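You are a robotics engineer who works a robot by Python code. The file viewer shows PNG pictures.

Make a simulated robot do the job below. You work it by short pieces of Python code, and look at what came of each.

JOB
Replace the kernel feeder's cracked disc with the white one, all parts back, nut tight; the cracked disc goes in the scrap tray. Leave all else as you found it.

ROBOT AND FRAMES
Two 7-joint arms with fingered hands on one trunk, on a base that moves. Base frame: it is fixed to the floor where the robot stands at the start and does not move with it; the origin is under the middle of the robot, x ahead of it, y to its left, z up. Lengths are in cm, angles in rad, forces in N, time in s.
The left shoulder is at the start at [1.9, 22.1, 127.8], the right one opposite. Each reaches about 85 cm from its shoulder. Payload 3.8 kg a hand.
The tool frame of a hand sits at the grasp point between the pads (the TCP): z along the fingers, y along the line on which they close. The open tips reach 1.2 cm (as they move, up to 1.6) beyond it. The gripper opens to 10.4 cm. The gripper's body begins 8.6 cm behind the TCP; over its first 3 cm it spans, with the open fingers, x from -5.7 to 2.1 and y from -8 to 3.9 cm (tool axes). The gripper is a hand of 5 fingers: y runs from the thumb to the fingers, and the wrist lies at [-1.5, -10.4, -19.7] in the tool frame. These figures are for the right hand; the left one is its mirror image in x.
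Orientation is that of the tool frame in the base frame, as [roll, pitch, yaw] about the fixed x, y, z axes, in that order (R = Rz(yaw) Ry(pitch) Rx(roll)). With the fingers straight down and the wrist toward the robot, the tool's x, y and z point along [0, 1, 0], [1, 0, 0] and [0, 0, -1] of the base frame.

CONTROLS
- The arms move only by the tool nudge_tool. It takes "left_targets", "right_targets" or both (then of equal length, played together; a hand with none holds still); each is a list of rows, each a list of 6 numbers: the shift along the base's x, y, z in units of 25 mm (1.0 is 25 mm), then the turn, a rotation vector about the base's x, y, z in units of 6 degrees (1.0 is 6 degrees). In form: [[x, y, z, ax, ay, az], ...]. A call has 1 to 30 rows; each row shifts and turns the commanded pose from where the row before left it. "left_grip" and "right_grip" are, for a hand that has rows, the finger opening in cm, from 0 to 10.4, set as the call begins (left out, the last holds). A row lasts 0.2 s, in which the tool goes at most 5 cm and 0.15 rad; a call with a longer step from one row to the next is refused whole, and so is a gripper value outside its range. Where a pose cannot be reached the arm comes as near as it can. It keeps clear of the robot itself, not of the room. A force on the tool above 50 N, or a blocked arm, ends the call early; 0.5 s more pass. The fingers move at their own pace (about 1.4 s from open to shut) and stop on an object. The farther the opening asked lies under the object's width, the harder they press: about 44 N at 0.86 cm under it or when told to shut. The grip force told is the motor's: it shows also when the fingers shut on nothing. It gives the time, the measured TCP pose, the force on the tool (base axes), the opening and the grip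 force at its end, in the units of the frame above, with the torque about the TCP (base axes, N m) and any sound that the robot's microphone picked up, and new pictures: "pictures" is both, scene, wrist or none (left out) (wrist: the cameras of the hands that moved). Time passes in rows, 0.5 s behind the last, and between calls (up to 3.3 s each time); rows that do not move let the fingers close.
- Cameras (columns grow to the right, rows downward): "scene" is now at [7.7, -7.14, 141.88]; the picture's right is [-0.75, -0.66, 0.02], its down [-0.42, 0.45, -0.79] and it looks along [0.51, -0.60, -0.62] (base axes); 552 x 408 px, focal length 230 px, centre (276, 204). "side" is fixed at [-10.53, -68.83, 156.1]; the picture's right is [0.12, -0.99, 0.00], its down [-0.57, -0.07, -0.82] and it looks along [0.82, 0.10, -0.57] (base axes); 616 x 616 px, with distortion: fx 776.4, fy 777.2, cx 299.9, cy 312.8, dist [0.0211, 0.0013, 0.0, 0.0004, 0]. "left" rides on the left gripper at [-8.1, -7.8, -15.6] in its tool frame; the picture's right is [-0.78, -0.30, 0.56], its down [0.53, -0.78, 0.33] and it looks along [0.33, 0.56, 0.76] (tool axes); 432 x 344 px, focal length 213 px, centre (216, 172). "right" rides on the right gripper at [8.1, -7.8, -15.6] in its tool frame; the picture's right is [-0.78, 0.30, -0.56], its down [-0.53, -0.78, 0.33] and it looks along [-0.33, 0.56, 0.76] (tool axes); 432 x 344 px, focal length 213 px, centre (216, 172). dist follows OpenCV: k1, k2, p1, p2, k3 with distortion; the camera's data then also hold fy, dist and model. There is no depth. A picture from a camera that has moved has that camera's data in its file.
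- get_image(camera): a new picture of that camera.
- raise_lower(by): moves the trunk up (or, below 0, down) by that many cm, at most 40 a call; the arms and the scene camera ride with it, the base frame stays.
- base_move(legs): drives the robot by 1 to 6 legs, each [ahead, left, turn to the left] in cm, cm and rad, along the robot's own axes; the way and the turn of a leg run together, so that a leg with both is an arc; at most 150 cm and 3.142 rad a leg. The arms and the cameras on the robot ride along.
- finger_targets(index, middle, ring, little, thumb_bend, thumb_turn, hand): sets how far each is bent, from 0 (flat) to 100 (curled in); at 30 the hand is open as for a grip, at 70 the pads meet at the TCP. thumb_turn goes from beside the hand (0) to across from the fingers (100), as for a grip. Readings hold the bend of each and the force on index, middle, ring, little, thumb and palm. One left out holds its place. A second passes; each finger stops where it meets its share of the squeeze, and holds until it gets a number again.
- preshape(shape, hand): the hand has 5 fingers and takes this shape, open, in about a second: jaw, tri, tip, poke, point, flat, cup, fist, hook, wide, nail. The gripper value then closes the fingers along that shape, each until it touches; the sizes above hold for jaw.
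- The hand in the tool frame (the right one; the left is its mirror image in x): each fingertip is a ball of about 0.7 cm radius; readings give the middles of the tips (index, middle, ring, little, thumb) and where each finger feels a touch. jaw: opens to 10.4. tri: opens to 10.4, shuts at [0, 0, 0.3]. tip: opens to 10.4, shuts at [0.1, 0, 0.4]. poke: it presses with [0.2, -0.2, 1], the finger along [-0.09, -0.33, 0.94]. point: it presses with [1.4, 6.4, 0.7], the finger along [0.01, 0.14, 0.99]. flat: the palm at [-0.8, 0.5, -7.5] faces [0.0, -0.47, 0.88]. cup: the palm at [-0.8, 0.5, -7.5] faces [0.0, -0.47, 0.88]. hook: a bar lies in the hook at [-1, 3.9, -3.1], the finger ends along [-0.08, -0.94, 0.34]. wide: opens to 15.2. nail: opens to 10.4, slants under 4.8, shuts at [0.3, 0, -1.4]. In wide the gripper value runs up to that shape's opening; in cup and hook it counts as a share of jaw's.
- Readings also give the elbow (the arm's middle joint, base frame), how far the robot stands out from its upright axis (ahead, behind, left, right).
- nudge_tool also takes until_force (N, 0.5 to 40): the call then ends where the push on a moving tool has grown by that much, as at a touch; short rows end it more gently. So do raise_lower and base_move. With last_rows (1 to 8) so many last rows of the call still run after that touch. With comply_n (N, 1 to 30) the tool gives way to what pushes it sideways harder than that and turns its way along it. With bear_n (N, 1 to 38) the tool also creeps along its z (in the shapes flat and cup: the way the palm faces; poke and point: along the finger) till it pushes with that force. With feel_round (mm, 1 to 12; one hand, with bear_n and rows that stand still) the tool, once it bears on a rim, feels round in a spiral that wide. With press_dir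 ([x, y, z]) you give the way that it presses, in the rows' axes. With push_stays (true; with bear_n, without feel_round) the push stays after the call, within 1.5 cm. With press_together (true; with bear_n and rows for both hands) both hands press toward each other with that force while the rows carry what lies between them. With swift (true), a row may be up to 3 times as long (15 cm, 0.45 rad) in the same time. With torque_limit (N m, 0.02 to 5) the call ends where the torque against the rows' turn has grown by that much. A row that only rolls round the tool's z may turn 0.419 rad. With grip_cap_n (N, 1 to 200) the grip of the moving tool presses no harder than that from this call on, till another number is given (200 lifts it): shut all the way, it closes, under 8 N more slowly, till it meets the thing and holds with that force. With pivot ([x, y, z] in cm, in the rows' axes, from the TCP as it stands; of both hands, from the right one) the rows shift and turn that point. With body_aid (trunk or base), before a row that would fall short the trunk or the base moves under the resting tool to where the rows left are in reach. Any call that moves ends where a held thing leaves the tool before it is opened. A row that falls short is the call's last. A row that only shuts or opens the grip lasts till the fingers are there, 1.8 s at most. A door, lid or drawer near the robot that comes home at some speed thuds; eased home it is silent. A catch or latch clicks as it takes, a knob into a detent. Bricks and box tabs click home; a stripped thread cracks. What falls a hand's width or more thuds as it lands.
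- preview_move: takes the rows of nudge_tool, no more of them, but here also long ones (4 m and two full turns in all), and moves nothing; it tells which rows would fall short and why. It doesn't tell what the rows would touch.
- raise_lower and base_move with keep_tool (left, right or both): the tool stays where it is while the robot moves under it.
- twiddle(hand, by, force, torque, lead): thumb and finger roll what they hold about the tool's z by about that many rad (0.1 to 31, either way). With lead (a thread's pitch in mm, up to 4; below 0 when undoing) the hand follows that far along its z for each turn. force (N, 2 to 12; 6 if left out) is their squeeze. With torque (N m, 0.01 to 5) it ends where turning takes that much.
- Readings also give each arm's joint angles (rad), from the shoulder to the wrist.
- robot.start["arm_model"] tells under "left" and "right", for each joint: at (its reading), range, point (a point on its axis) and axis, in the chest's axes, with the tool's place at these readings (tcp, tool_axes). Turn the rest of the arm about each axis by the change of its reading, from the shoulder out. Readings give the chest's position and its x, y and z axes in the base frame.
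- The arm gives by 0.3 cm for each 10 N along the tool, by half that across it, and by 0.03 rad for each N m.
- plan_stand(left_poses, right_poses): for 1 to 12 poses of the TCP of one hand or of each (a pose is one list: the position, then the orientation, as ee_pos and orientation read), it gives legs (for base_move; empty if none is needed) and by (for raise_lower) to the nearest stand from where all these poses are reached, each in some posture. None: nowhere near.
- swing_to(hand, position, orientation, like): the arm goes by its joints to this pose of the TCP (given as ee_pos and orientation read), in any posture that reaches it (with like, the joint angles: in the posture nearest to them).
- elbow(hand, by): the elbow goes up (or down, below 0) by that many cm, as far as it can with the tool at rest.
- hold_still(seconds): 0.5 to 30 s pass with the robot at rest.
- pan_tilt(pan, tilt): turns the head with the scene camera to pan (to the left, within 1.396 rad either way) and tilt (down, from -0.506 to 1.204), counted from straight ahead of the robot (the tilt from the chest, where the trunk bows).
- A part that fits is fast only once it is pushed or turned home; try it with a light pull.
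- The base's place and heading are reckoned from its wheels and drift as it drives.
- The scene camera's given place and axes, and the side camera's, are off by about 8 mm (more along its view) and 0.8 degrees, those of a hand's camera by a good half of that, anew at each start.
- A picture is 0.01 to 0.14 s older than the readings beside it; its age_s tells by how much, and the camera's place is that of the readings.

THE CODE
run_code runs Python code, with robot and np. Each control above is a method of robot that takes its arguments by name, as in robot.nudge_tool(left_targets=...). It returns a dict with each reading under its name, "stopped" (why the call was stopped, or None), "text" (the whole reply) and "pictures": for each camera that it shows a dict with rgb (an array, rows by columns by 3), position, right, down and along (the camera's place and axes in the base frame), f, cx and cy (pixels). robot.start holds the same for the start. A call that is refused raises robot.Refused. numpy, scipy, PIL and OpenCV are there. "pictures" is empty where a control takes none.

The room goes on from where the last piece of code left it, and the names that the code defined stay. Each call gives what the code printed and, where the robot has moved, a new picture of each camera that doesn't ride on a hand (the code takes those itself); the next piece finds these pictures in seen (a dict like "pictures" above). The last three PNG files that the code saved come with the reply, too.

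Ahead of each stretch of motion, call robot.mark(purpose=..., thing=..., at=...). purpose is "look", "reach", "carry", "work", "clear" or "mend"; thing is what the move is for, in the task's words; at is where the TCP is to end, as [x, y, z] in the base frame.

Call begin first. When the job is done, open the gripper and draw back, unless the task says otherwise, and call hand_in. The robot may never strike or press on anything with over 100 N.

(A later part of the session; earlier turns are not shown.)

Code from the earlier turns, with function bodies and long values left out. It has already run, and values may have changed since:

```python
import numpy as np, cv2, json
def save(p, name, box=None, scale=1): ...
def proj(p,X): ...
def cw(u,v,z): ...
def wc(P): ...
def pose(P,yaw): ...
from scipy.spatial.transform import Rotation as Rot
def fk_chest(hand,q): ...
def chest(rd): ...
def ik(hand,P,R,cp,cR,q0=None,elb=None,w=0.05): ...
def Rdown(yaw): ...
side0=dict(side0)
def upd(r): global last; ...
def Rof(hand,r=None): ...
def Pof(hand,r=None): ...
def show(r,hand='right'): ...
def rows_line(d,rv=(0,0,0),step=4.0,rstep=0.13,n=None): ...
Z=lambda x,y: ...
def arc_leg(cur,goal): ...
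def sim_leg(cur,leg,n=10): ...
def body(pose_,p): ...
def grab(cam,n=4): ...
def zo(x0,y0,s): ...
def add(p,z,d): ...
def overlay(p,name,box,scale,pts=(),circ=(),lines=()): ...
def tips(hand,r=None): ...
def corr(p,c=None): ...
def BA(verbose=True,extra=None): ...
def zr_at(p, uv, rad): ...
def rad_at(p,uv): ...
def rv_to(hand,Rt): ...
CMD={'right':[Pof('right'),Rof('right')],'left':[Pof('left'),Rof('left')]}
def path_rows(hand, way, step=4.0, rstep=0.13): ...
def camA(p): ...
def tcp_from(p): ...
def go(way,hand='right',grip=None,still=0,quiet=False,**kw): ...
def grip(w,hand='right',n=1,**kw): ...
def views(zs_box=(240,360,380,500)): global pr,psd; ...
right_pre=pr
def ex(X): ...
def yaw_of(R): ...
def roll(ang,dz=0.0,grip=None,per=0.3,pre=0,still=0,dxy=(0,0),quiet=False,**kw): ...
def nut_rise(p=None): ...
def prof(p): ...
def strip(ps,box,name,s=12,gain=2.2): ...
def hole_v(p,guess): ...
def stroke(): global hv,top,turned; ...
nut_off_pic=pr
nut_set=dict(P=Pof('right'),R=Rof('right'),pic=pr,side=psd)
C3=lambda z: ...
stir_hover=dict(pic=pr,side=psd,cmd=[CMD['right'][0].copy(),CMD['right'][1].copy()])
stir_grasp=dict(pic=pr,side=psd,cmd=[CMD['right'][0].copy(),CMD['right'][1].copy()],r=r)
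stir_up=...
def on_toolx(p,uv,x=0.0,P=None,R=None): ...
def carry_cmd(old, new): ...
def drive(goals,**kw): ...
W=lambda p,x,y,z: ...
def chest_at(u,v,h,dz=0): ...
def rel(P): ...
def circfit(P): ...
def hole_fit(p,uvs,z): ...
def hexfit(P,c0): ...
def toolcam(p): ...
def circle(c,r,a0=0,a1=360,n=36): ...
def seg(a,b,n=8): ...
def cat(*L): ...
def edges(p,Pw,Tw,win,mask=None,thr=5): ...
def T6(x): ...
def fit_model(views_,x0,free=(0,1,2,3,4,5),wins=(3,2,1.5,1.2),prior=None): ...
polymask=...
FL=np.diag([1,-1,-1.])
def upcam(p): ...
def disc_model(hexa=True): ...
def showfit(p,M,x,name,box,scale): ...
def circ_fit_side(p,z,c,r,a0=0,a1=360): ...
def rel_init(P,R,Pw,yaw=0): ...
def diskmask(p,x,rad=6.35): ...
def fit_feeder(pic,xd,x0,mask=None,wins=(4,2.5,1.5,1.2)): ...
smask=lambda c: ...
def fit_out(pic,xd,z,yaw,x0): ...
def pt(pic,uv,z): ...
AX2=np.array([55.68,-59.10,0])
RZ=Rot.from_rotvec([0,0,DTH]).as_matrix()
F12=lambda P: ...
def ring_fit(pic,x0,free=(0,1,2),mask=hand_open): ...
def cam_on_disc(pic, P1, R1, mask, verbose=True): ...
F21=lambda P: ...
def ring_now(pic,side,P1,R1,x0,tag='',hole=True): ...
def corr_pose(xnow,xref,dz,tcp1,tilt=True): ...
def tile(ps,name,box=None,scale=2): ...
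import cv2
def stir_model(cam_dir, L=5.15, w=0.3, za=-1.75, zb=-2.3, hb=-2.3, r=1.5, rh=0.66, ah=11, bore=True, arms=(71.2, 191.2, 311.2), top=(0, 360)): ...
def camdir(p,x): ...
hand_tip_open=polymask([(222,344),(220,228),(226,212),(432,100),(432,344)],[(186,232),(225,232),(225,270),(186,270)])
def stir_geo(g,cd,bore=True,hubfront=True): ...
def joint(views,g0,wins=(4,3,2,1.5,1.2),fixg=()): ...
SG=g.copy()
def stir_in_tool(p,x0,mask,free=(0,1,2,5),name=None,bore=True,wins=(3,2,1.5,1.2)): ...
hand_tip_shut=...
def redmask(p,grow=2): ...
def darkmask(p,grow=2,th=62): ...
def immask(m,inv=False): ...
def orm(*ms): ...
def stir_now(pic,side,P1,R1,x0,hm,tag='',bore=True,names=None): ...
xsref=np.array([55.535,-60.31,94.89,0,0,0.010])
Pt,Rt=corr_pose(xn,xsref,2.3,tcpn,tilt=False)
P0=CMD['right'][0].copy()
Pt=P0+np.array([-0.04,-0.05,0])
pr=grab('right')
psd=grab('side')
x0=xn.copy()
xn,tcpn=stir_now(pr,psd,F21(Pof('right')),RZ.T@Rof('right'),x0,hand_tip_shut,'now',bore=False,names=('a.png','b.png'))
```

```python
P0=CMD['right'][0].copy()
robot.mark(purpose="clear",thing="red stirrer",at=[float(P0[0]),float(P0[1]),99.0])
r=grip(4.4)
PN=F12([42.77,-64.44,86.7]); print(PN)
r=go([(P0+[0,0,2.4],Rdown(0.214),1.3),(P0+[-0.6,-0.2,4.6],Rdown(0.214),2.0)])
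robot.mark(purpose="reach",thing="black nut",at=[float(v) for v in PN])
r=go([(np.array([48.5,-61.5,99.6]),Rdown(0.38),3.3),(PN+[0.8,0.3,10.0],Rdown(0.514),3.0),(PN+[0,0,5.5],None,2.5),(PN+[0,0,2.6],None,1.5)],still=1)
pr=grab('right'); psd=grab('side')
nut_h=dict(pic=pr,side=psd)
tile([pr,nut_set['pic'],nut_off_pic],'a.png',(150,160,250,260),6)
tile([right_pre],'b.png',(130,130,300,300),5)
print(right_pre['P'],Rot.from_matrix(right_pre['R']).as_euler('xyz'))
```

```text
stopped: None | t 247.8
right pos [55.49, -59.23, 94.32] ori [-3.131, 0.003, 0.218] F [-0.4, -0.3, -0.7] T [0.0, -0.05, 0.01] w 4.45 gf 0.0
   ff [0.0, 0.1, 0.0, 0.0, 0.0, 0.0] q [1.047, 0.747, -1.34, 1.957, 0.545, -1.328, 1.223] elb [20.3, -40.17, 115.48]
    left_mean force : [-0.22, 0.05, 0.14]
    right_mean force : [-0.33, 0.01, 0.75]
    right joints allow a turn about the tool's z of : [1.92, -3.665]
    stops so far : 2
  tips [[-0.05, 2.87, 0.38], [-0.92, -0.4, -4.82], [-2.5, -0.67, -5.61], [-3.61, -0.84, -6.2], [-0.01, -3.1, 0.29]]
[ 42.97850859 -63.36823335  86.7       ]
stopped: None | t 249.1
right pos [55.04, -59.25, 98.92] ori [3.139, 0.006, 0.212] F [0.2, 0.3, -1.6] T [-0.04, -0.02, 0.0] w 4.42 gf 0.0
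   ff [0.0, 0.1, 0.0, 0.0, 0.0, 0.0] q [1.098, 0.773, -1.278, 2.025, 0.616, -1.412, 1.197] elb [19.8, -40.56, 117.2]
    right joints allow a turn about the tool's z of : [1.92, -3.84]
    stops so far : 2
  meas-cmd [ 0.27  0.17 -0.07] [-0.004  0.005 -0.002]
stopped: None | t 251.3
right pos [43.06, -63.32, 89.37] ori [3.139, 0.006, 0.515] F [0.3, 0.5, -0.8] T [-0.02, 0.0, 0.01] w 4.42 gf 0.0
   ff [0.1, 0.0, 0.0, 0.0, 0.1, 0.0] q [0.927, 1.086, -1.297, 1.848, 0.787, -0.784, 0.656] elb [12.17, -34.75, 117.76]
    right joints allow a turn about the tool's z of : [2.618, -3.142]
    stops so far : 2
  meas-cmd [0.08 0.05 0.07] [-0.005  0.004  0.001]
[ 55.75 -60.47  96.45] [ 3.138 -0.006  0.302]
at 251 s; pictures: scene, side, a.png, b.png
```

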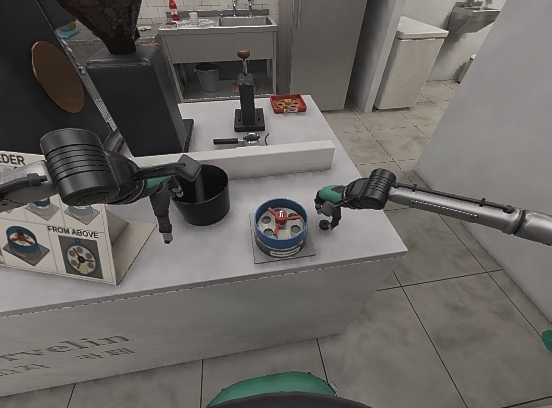

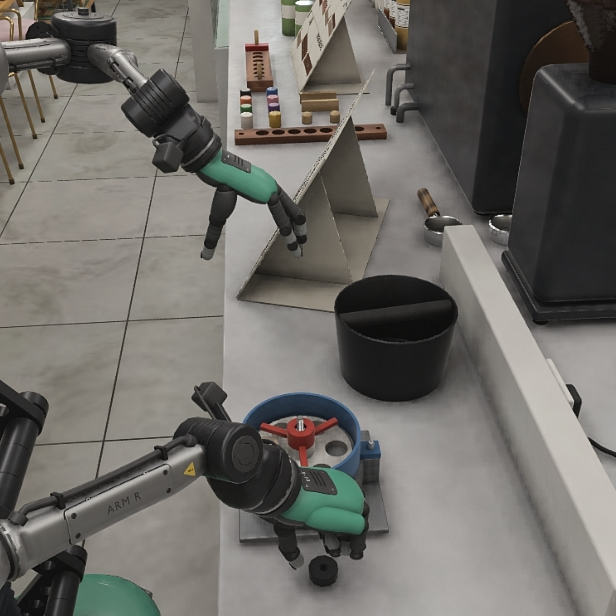

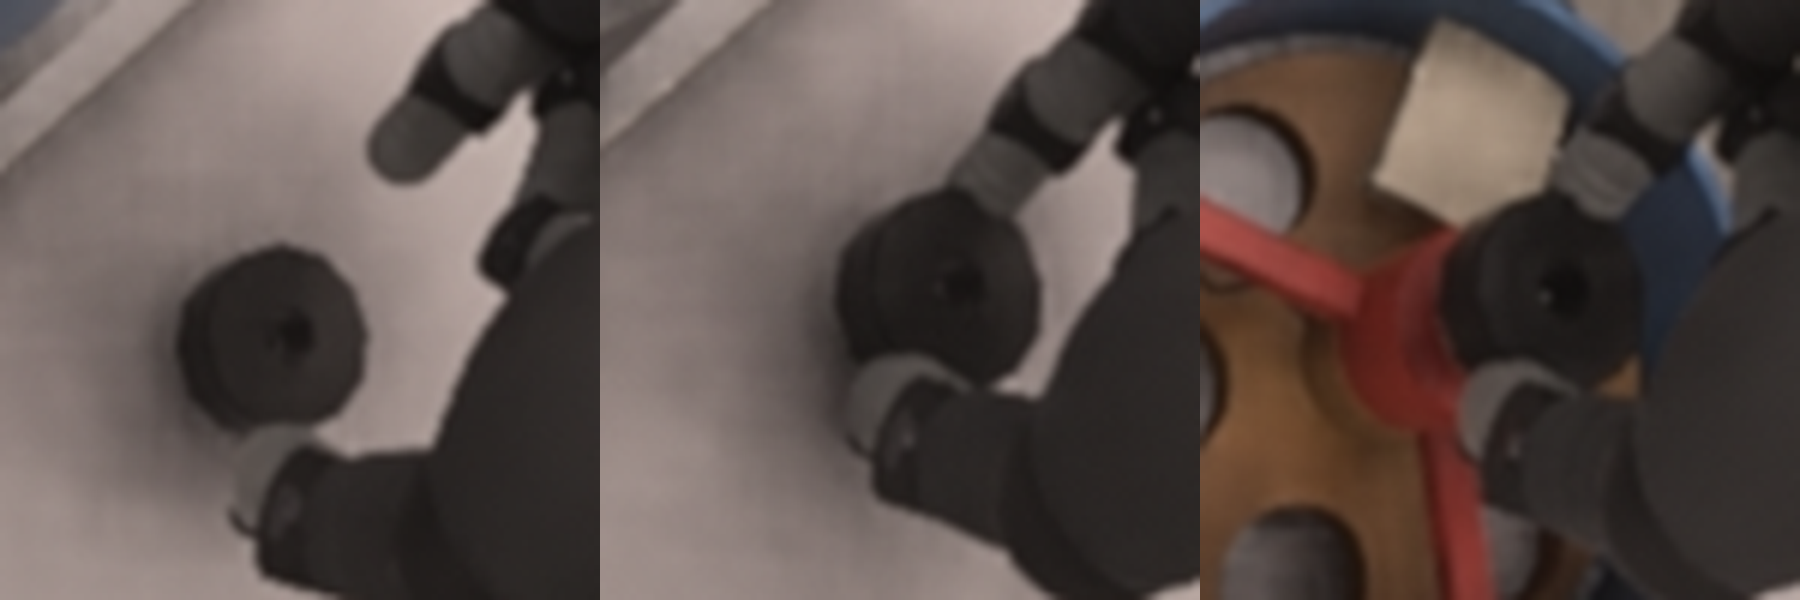

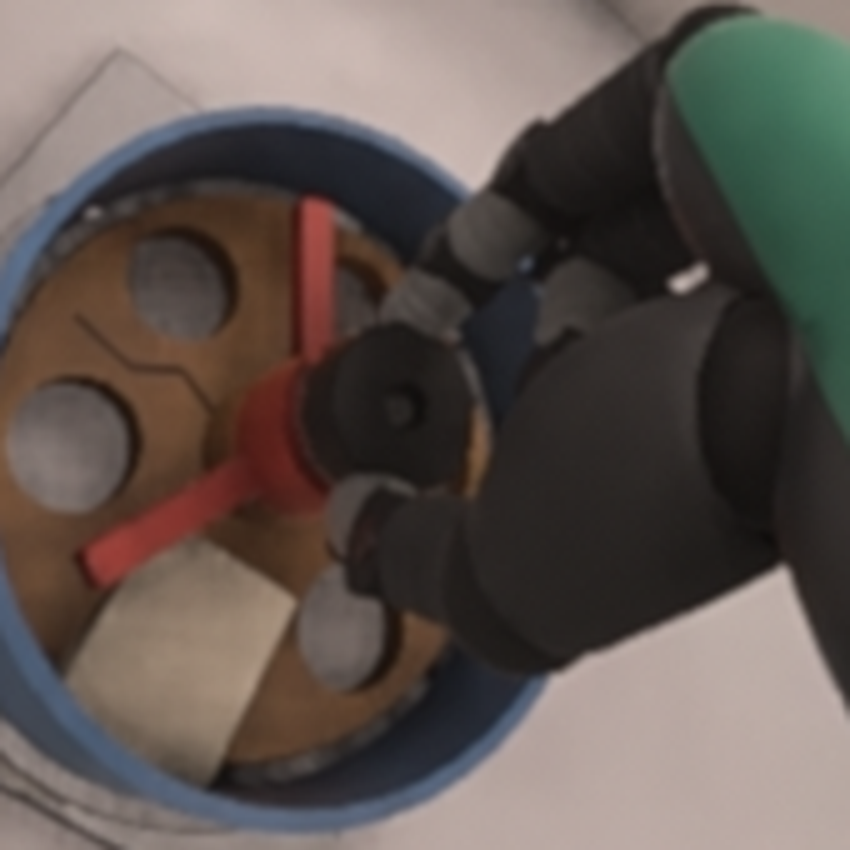

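```python
def nut_model(cd,r=1.52,h=1.2,ph=None,n=14):
    A=circle([0,0,0],r,cd+95,cd+265,n=n); B=circle([0,0,-h],r,cd-85,cd+85,n=n)
    return cat(A,B)
def nut_in_tool(p,x0,mask,free=(0,1),name=None,r=1.52):
    q=upcam(p); M=nut_model(camdir(q,x0),r=r,n=24)
    x,m,n,sd=fit_model([(q,M,mask)],x0,free=free,wins=(3,2,1.5,1.2))
    print('nut in tool',x.round(3),round(m,2),n,sd.round(3))
    if name: showfit(q,M,x,name,(160,170,240,250),10)
    return x
m_open=polymask([(222,344),(220,228),(226,212),(432,100),(432,344)],[(186,233),(192,228),(208,228),(225,232),(225,270),(186,270)])
m_shut=polymask([(222,344),(220,226),(226,212),(432,100),(432,344)],[(188,219),(198,215),(210,217),(225,228),(225,270),(186,270)],[(204,191),(220,199),(240,180),(220,165)])
for fr in [(0,1,2),(0,1)]:
    xa=nut_in_tool(pr,np.array([0,0,-2.65,0,0,0.]),m_open,free=fr,name='a.png')
    xb=nut_in_tool(nut_set['pic'],np.array([0,0,0.0,0,0,0.]),m_shut,free=fr,name='b.png')
    xc=nut_in_tool(nut_off_pic,np.array([0,0,0.0,0,0,0.]),m_shut,free=fr,name='c.png')
```

```text
nut in tool [-0.358  0.087 -2.548  0.     0.     0.   ] 0.08 40 [0.039 0.043 0.094]
nut in tool [-0.015 -0.075  0.043  0.     0.     0.   ] 0.09 28 [0.041 0.048 0.087]
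nut in tool [-0.098 -0.094  0.008  0.     0.     0.   ] 0.16 25 [0.052 0.068 0.112]
nut in tool [-0.4    0.042 -2.65   0.     0.     0.   ] 0.09 41 [0.012 0.012]
nut in tool [-0.032 -0.096  0.     0.     0.     0.   ] 0.09 28 [0.011 0.021]
nut in tool [-0.103 -0.099  0.     0.     0.     0.   ] 0.09 26 [0.013 0.023]
at 251 s; pictures: a.png, b.png, c.png
```

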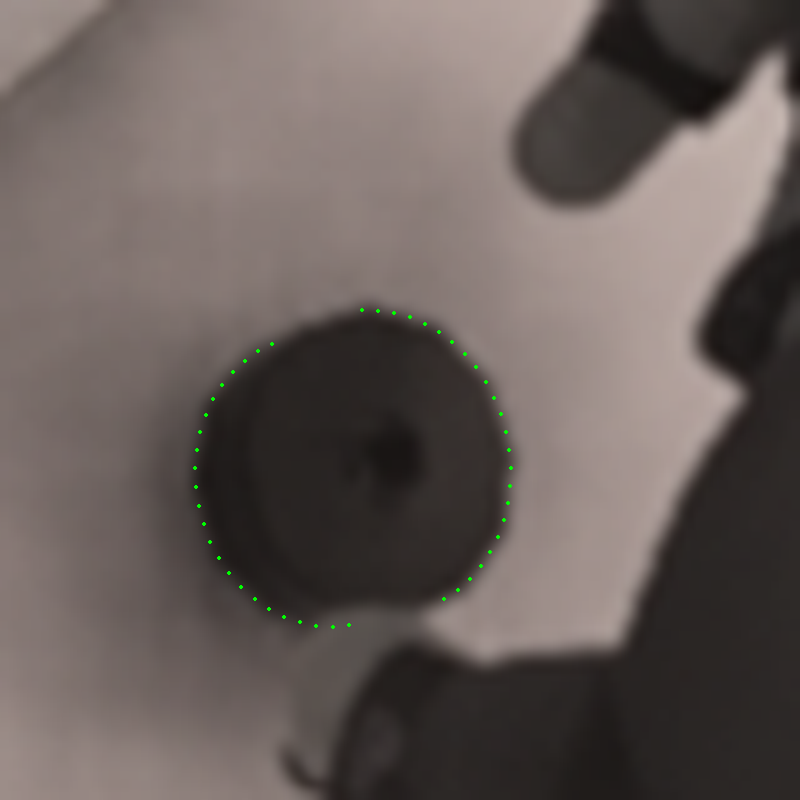

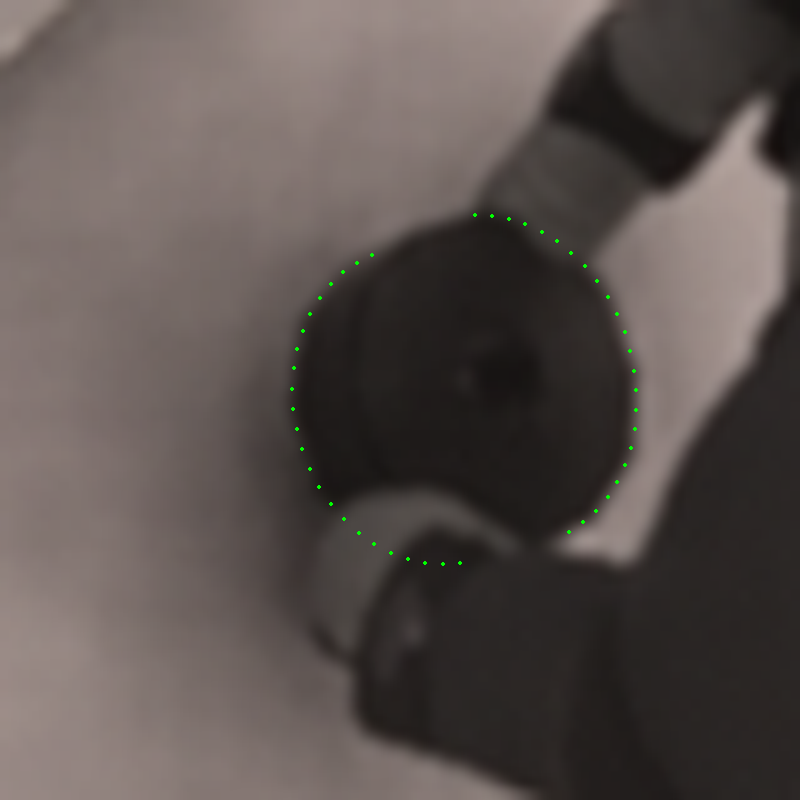

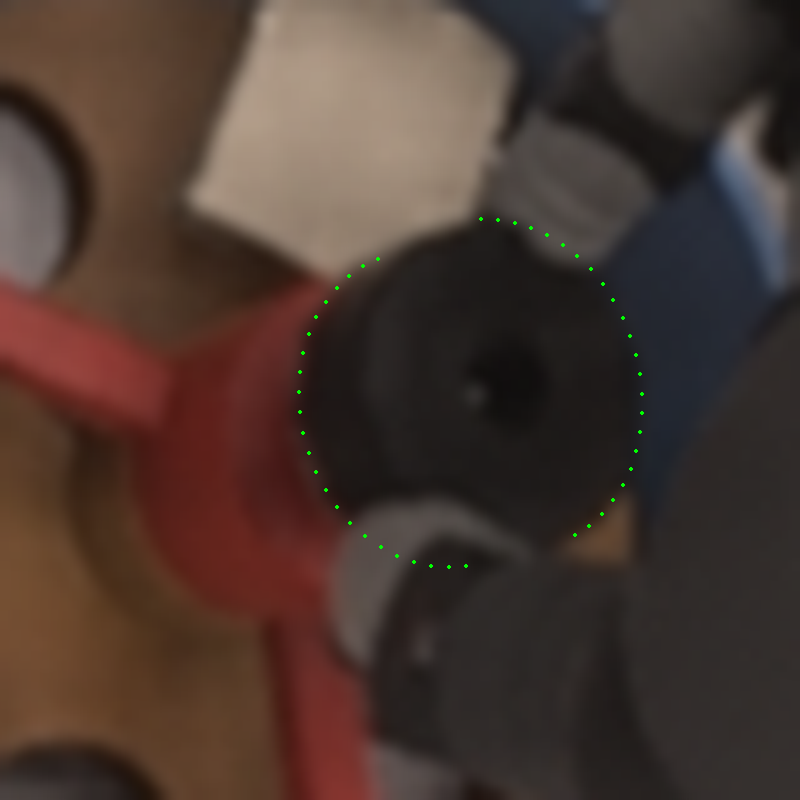

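```python
Ru=CMD['right'][1]@FL
Pg=CMD['right'][0]+Ru@np.array([-0.41,0.08,0]); Pg[2]=86.72
print(Pg)
r=go([(np.array([Pg[0],Pg[1],88.1]),None,1.2),(Pg,None,0.7)],still=1,until_force=4)
pr=grab('right')
m_open2=polymask([(222,344),(220,228),(226,212),(432,100),(432,344)],[(186,233),(192,228),(208,228),(225,232),(225,270),(186,270)])
xa=nut_in_tool(pr,np.array([0,0,0.0,0,0,0.]),m_open2,free=(0,1,2),name='a.png')
xa=nut_in_tool(pr,np.array([0,0,0.0,0,0,0.]),m_open2,free=(0,1))
```

```text
[ 42.58215367 -63.50015293  86.72      ]
stopped: None | t 252.9
right pos [42.7, -63.49, 86.62] ori [3.139, 0.007, 0.514] F [0.6, -0.1, 0.3] T [0.02, 0.0, 0.02] w 4.42 gf 0.0
   ff [0.1, 0.1, 0.0, 0.0, 0.1, 0.1] q [0.887, 1.058, -1.307, 1.787, 0.75, -0.728, 0.658] elb [12.53, -34.52, 117.05]
    right joints allow a turn about the tool's z of : [2.793, -2.967]
    stops so far : 2
  meas-cmd [ 0.12  0.01 -0.1 ] [-0.006  0.005  0.   ]
nut in tool [0.05  0.057 0.069 0.    0.    0.   ] 0.18 48 [0.033 0.038 0.073]
nut in tool [0.021 0.022 0.    0.    0.    0.   ] 0.15 48 [0.011 0.012]
at 253 s; pictures: scene, side, a.png
```

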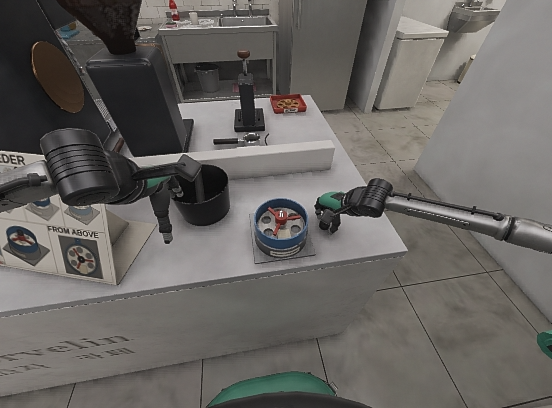

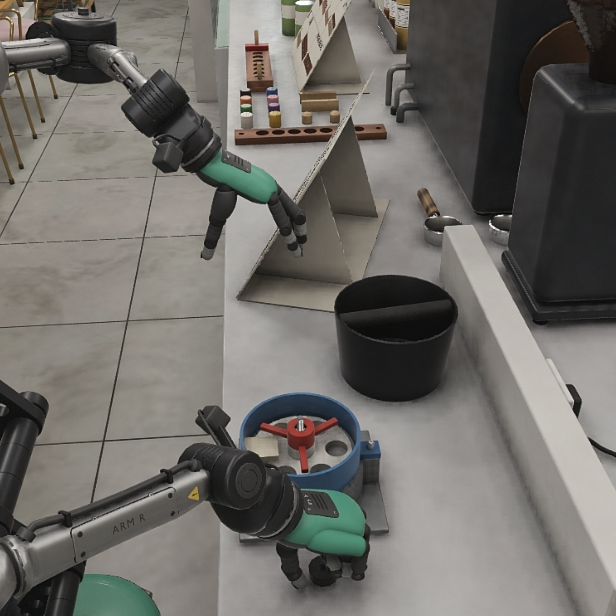

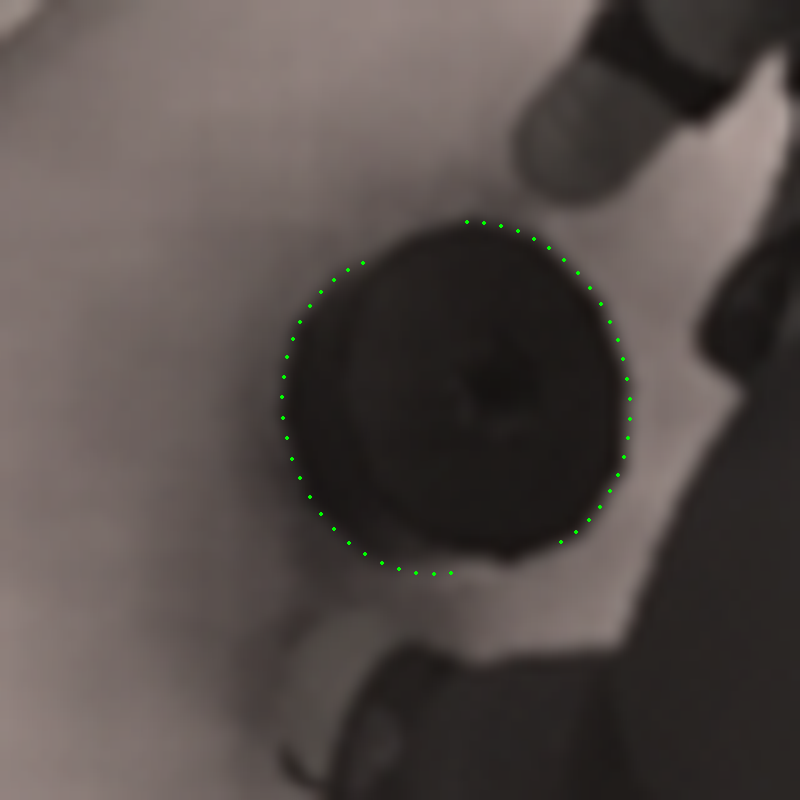

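```python
r=grip(0,grip_cap_n=12)
pr=grab('right')
xa=nut_in_tool(pr,np.array([0,0,0.0,0,0,0.]),m_shut,free=(0,1),name='a.png')
P0=CMD['right'][0].copy()
PH=np.array([AX2[0]-0.1,AX2[1]-0.05,98.45])
way=[(P0+[0,0,1.6],Rdown(0.514),0.8),(P0+[0.3,0,7.5],Rdown(0.85),2.5,0.14),(P0+[2.5,0.8,12.5],Rdown(1.5),2.5,0.14),(np.array([52.0,-60.3,100.2]),Rdown(2.6),2.5,0.14),(PH+[0,0,1.0],Rdown(3.28),2.5,0.14),(PH,Rdown(3.28),0.6)]
P,R=CMD['right']; rows=[]
for w in way:
    rows+=rows_line(np.array(w[0])-P,Rot.from_matrix(w[1]@R.T).as_rotvec(),w[2],w[3] if len(w)>3 else 0.13); P,R=np.array(w[0]),w[1]
print(len(rows))
print(robot.preview_move(right_targets=rows[:30])['text'])
```

```text
stopped: None | t 254.3
right pos [42.66, -63.49, 86.63] ori [3.139, 0.007, 0.514] F [0.2, 0.5, -0.5] T [0.03, 0.0, 0.03] w 2.65 gf 11.8
   ff [9.2, 0.0, 0.0, 0.0, 9.2, 0.0] q [0.887, 1.059, -1.307, 1.787, 0.75, -0.726, 0.658] elb [12.53, -34.52, 117.05]
    left_mean force : [-0.07, 0.26, 0.17]
    right_mean force : [-0.2, 0.24, 0.15]
    right_touch : [[-0.03, 1.52, 0.42], None, None, None, [-0.05, -1.53, 0.3]]
    right joints allow a turn about the tool's z of : [2.793, -2.967]
    stops so far : 2
  tips [[-0.01, 1.95, 0.41], [-0.97, -0.25, -5.01], [-2.5, -0.75, -5.82], [-3.67, -0.84, -6.28], [0.0, -1.97, 0.32]]
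nut in tool [ 0.055 -0.117  0.     0.     0.     0.   ] 0.12 28 [0.011 0.02 ]
25
every row is in reach
right fingertips at the last pose, as now bent (base frame): [[55.4, -57.2, 98.0], [56.5, -59.2, 103.4], [58.2, -59.4, 104.2], [59.3, -59.4, 104.7], [55.9, -61.0, 98.1]]
at 254 s; pictures: scene, side, a.png
```

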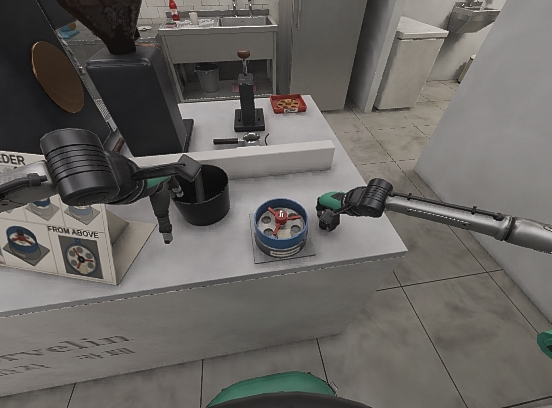

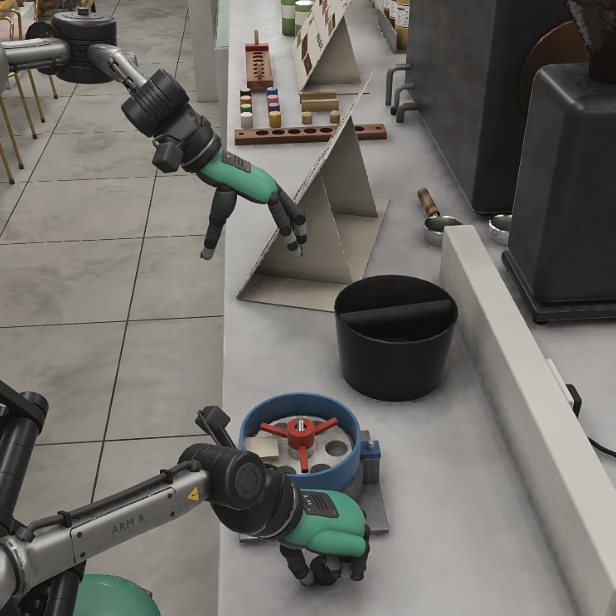

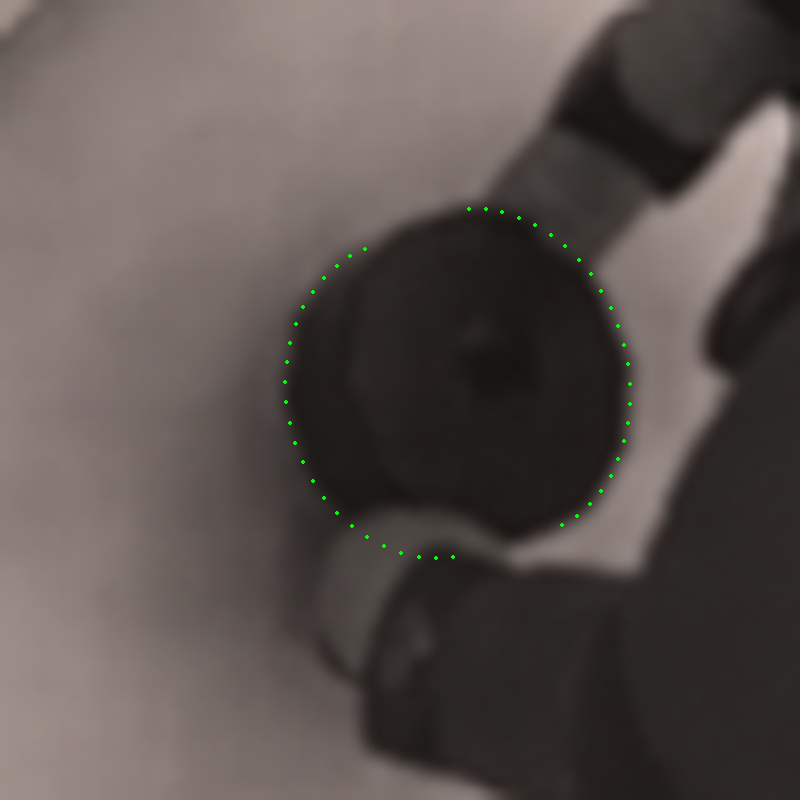

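```python
robot.mark(purpose="carry",thing="black nut onto the shaft",at=[float(PH[0]),float(PH[1]),97.0])
r=go(way,still=2)
pr=grab('right'); psd=grab('side')
xa=nut_in_tool(pr,np.array([0,0,0.0,0,0,0.]),m_shut,free=(0,1),name='a.png')
tile([pr,nut_off_pic],'b.png',(120,130,290,300),5)
save(psd,'c.png',(250,350,360,480),8)
```

```text
stopped: None | t 260.0
right pos [55.69, -59.23, 98.38] ori [-3.141, 0.007, -3.005] F [-0.1, 0.4, -0.6] T [-0.03, -0.02, -0.01] w 2.61 gf 11.6
   ff [10.9, 0.0, 0.0, 0.0, 10.9, 0.0] q [1.41, 0.229, -1.491, 0.88, 1.848, -1.951, -2.358] elb [35.92, -45.82, 121.87]
    left_mean force : [-0.5, 0.36, -0.18]
    right_mean force : [-0.21, -0.23, 0.12]
    right_touch : [[0.07, 1.51, 0.37], None, None, None, [-0.01, -1.4, 0.32]]
    right joints allow a turn about the tool's z of : [5.061, -0.698]
    stops so far : 2
  meas-cmd [ 0.11 -0.08 -0.07] [ 0.    -0.007 -0.002]
nut in tool [ 0.129 -0.161  0.     0.     0.     0.   ] 0.2 26 [0.015 0.025]
at 260 s; pictures: scene, side, a.png, b.png, c.png
```

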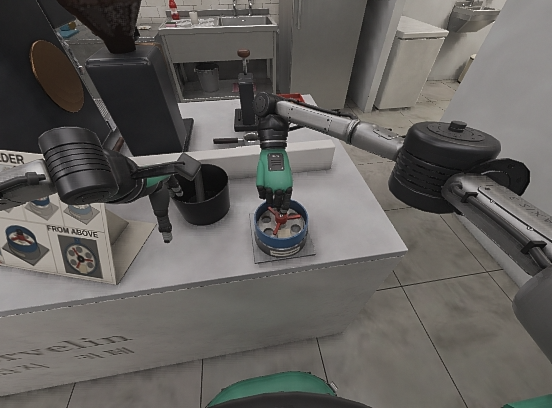

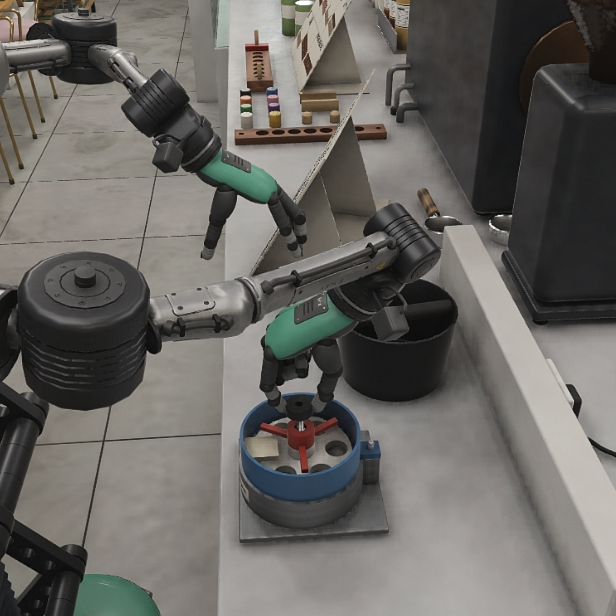

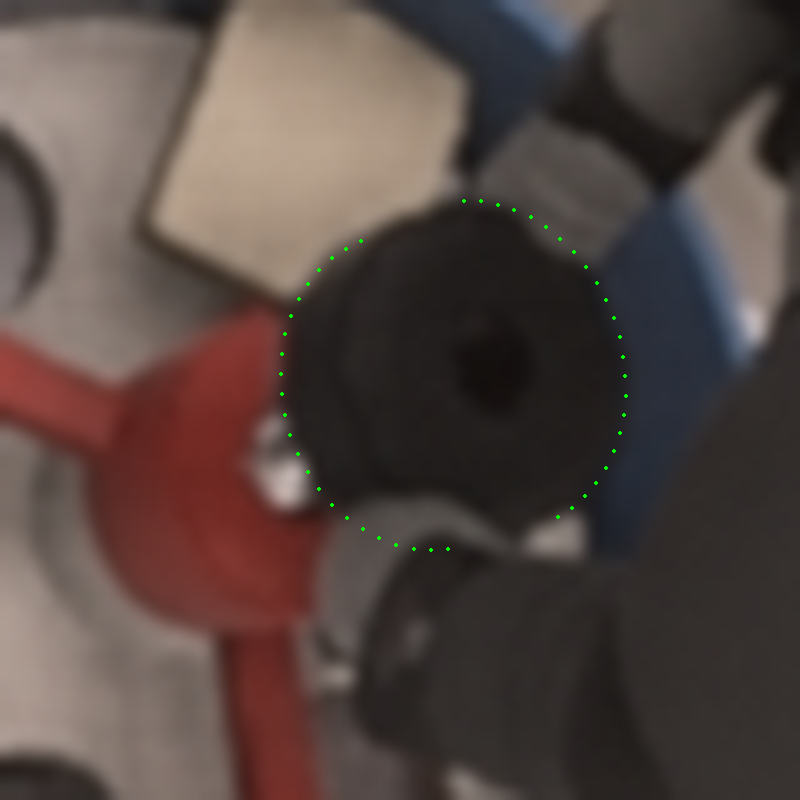

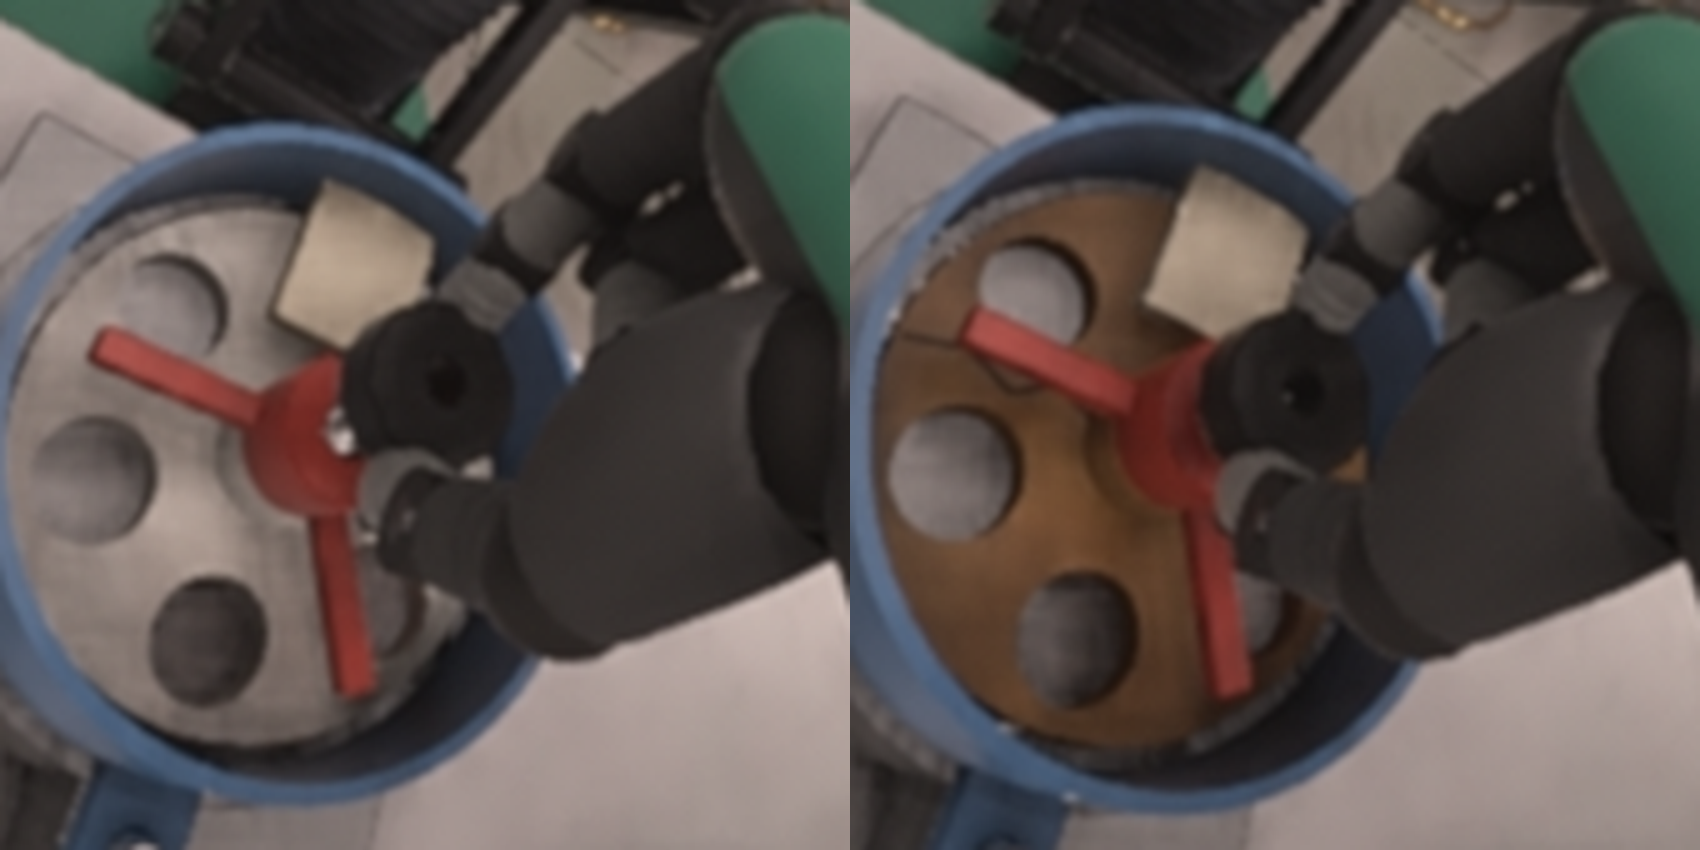

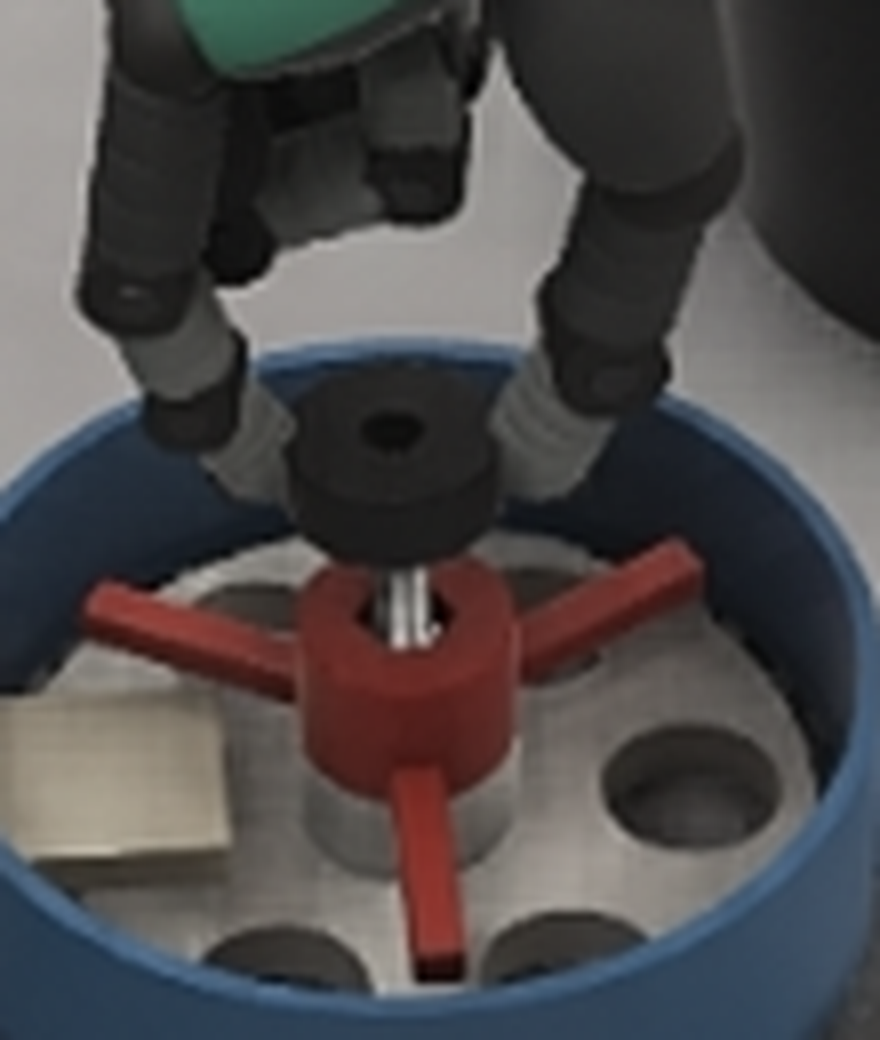

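```python
def nut_world(pic,side,P1,R1,x0,tag='',names=None,free=(0,1,2),hm=m_shut,smask=None):
    a=np.asarray(pic['rgb']).astype(float)
    c0=None
    nutm=polymask([(184,186),(226,186),(226,230),(184,230)])
    # mask the brush by its known place
    p=upcam(pic); xi=rel_init(P1,R1,[55.57,-60.30,91.07],-0.322)
    Ru=R1@FL
    Bw=np.array([[53.2,-58.3,93],[56.8,-58.3,93],[56.8,-54.0,93],[53.2,-54.0,93],[53.2,-58.3,91],[56.8,-58.3,91],[56.8,-54.0,91],[53.2,-54.0,91]])
    hb=cv2.convexHull(np.float32(proj(p,(Bw-P1)@Ru)))[:,0]
    c,tcp=cam_on_disc(pic,P1,R1,orm(hm,immask(redmask(pic)),nutm,polymask(hb)),verbose=False)
    Mw=cat(nut_model(camdir(c,x0),n=24),circle([0,0,0],0.42,camdir(c,x0)+100,camdir(c,x0)+260,n=6))
    Vs=[(c,Mw,hm)]
    if side is not None:
        sp=corr(side); Ms=cat(circle([0,0,0],0.42,n=12),circle([0,0,-1.2],1.5,188-65,188+65,n=14),circle([0,0,0],1.5,8-55,8+55,n=12),circle([0,0,0],1.5,188-50,188+50,n=8))
        Vs.append((sp,Ms,smask))
    x,m,n,sd=fit_model(Vs,x0,free=free,wins=(2.5,1.6,1.2,1.0))
    print(tag,'nut',np.round(x,3).tolist(),round(m,2),n,sd.round(3),'tcp',tcp.round(2))
    if names:
        if side is not None: showfit(sp,Ms,x,names[0],(270,380,330,440),14)
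        showfit(c,Mw,x,names[1],(130,150,240,270),7)
    return x,tcp
xt,_=nut_world(right_pre,side0,right_pre['P'],right_pre['R'],np.array([55.55,-60.3,96.6,0,0,0]),'tight')
xo,_=nut_world(nut_off_pic,None,nut_off_pic['P'],nut_off_pic['R'],np.array([55.6,-60.3,97.2,0,0,0]),'off',free=(0,1))
xn,tcpn=nut_world(pr,psd,F21(Pof('right')),RZ.T@Rof('right'),np.array([55.5,-60.3,98.4,0,0,0]),'now',names=('a.png','b.png'))
xn2,_=nut_world(pr,psd,F21(Pof('right')),RZ.T@Rof('right'),xn,'now',free=(0,1,2,3,4))
print(CMD['right'][0])
```

```text
tight nut [55.544, -60.306, 96.719, 0.0, 0.0, 0.0] 0.24 72 [0.013 0.014 0.015] tcp [ 55.76 -60.51  96.45]
off nut [55.699, -60.12, 97.2, 0.0, 0.0, 0.0] 0.12 29 [0.012 0.02 ] tcp [ 55.6  -60.24  97.2 ]
now nut [55.315, -60.203, 98.542, 0.0, 0.0, 0.0] 0.23 61 [0.022 0.018 0.03 ] tcp [ 55.51 -60.22  98.38]
now nut [55.304, -60.217, 98.544, 0.072, -0.014, 0.0] 0.15 65 [0.033 0.019 0.04  0.035 0.023] tcp [ 55.51 -60.22  98.38]
[ 55.58 -59.15  98.45]
at 260 s; pictures: a.png, b.png
```

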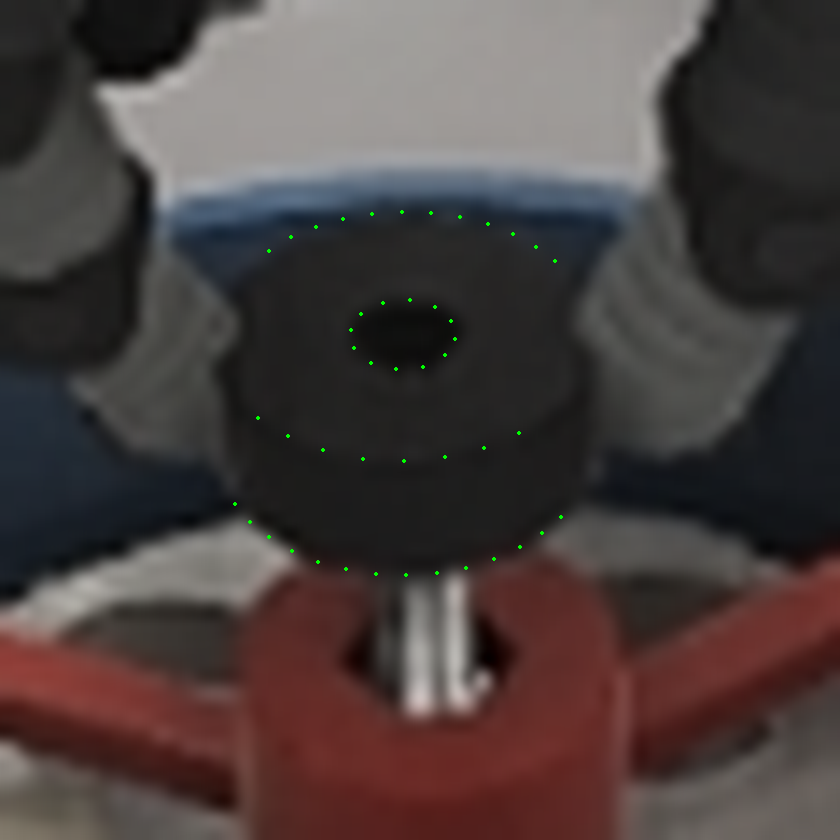

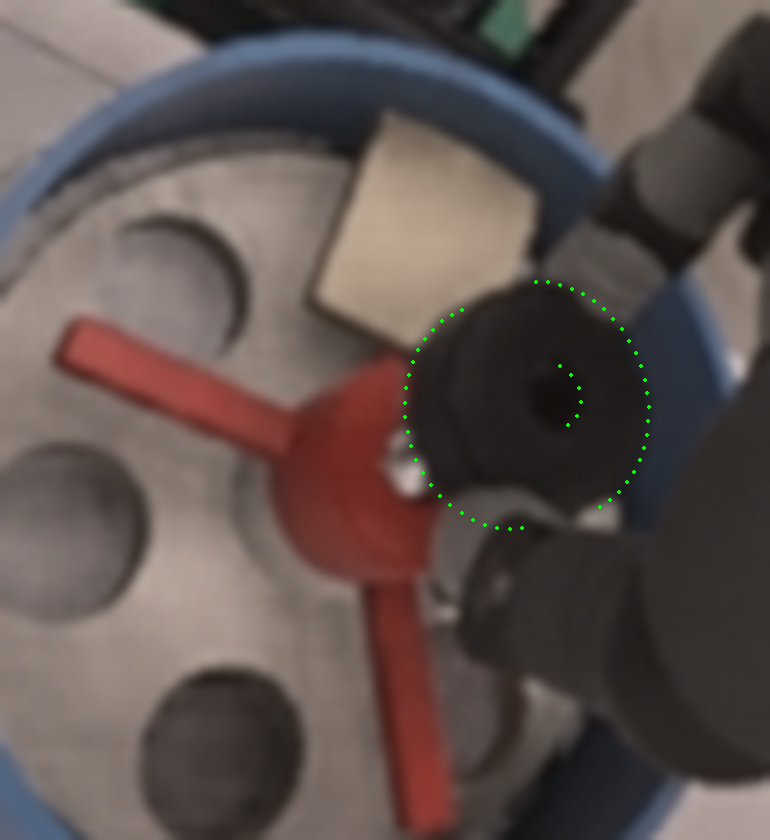

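```python
P0=CMD['right'][0].copy()
Pt=P0+np.array([0.19,-0.10,0])
r=go([(Pt+[0,0,-0.5],None,0.25),(Pt+[0,0,-1.75],None,0.18)],until_force=2.5)
pr=grab('right'); psd=grab('side')
x0=np.array([55.53,-60.3,Pof('right')[2]+0.15,0,0,0])
xn,tcpn=nut_world(pr,psd,F21(Pof('right')),RZ.T@Rof('right'),x0,'now',names=('a.png','b.png'))
xa=nut_in_tool(pr,np.array([0,0,0.0,0,0,0.]),m_shut,free=(0,1))
```

```text
stopped: stopped in row 10 (right hand): the force on the tool changed by as much as was asked; the commanded pose now lies on the row's line, as far along as the tool got | t 262.7
right pos [55.89, -59.11, 96.76] ori [3.14, 0.007, -3.005] F [-0.2, -0.3, 1.0] T [0.03, 0.0, 0.0] w 2.6 gf 12.2
   ff [11.5, 0.0, 0.0, 0.1, 11.4, 0.0] q [1.389, 0.204, -1.496, 0.836, 1.827, -1.936, -2.384] elb [36.38, -45.33, 121.06]
    right_touch : [[0.07, 1.48, 0.39], None, None, None, [0.06, -1.42, 0.29]]
    right joints allow a turn about the tool's z of : [5.061, -0.698]
    stops so far : 2
    stopped in row 10 (right hand) : the force on the tool changed by as much as was asked; the commanded pose now lies on the row's line, as far along as the tool got
  (cmd resynced)
now nut [55.56, -60.288, 97.058, 0.0, 0.0, 0.0] 0.22 63 [0.025 0.018 0.032] tcp [ 55.8  -60.27  96.76]
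nut in tool [ 0.121 -0.195  0.     0.     0.     0.   ] 0.2 22 [0.014 0.026]
at 263 s; pictures: scene, side, a.png, b.png
```

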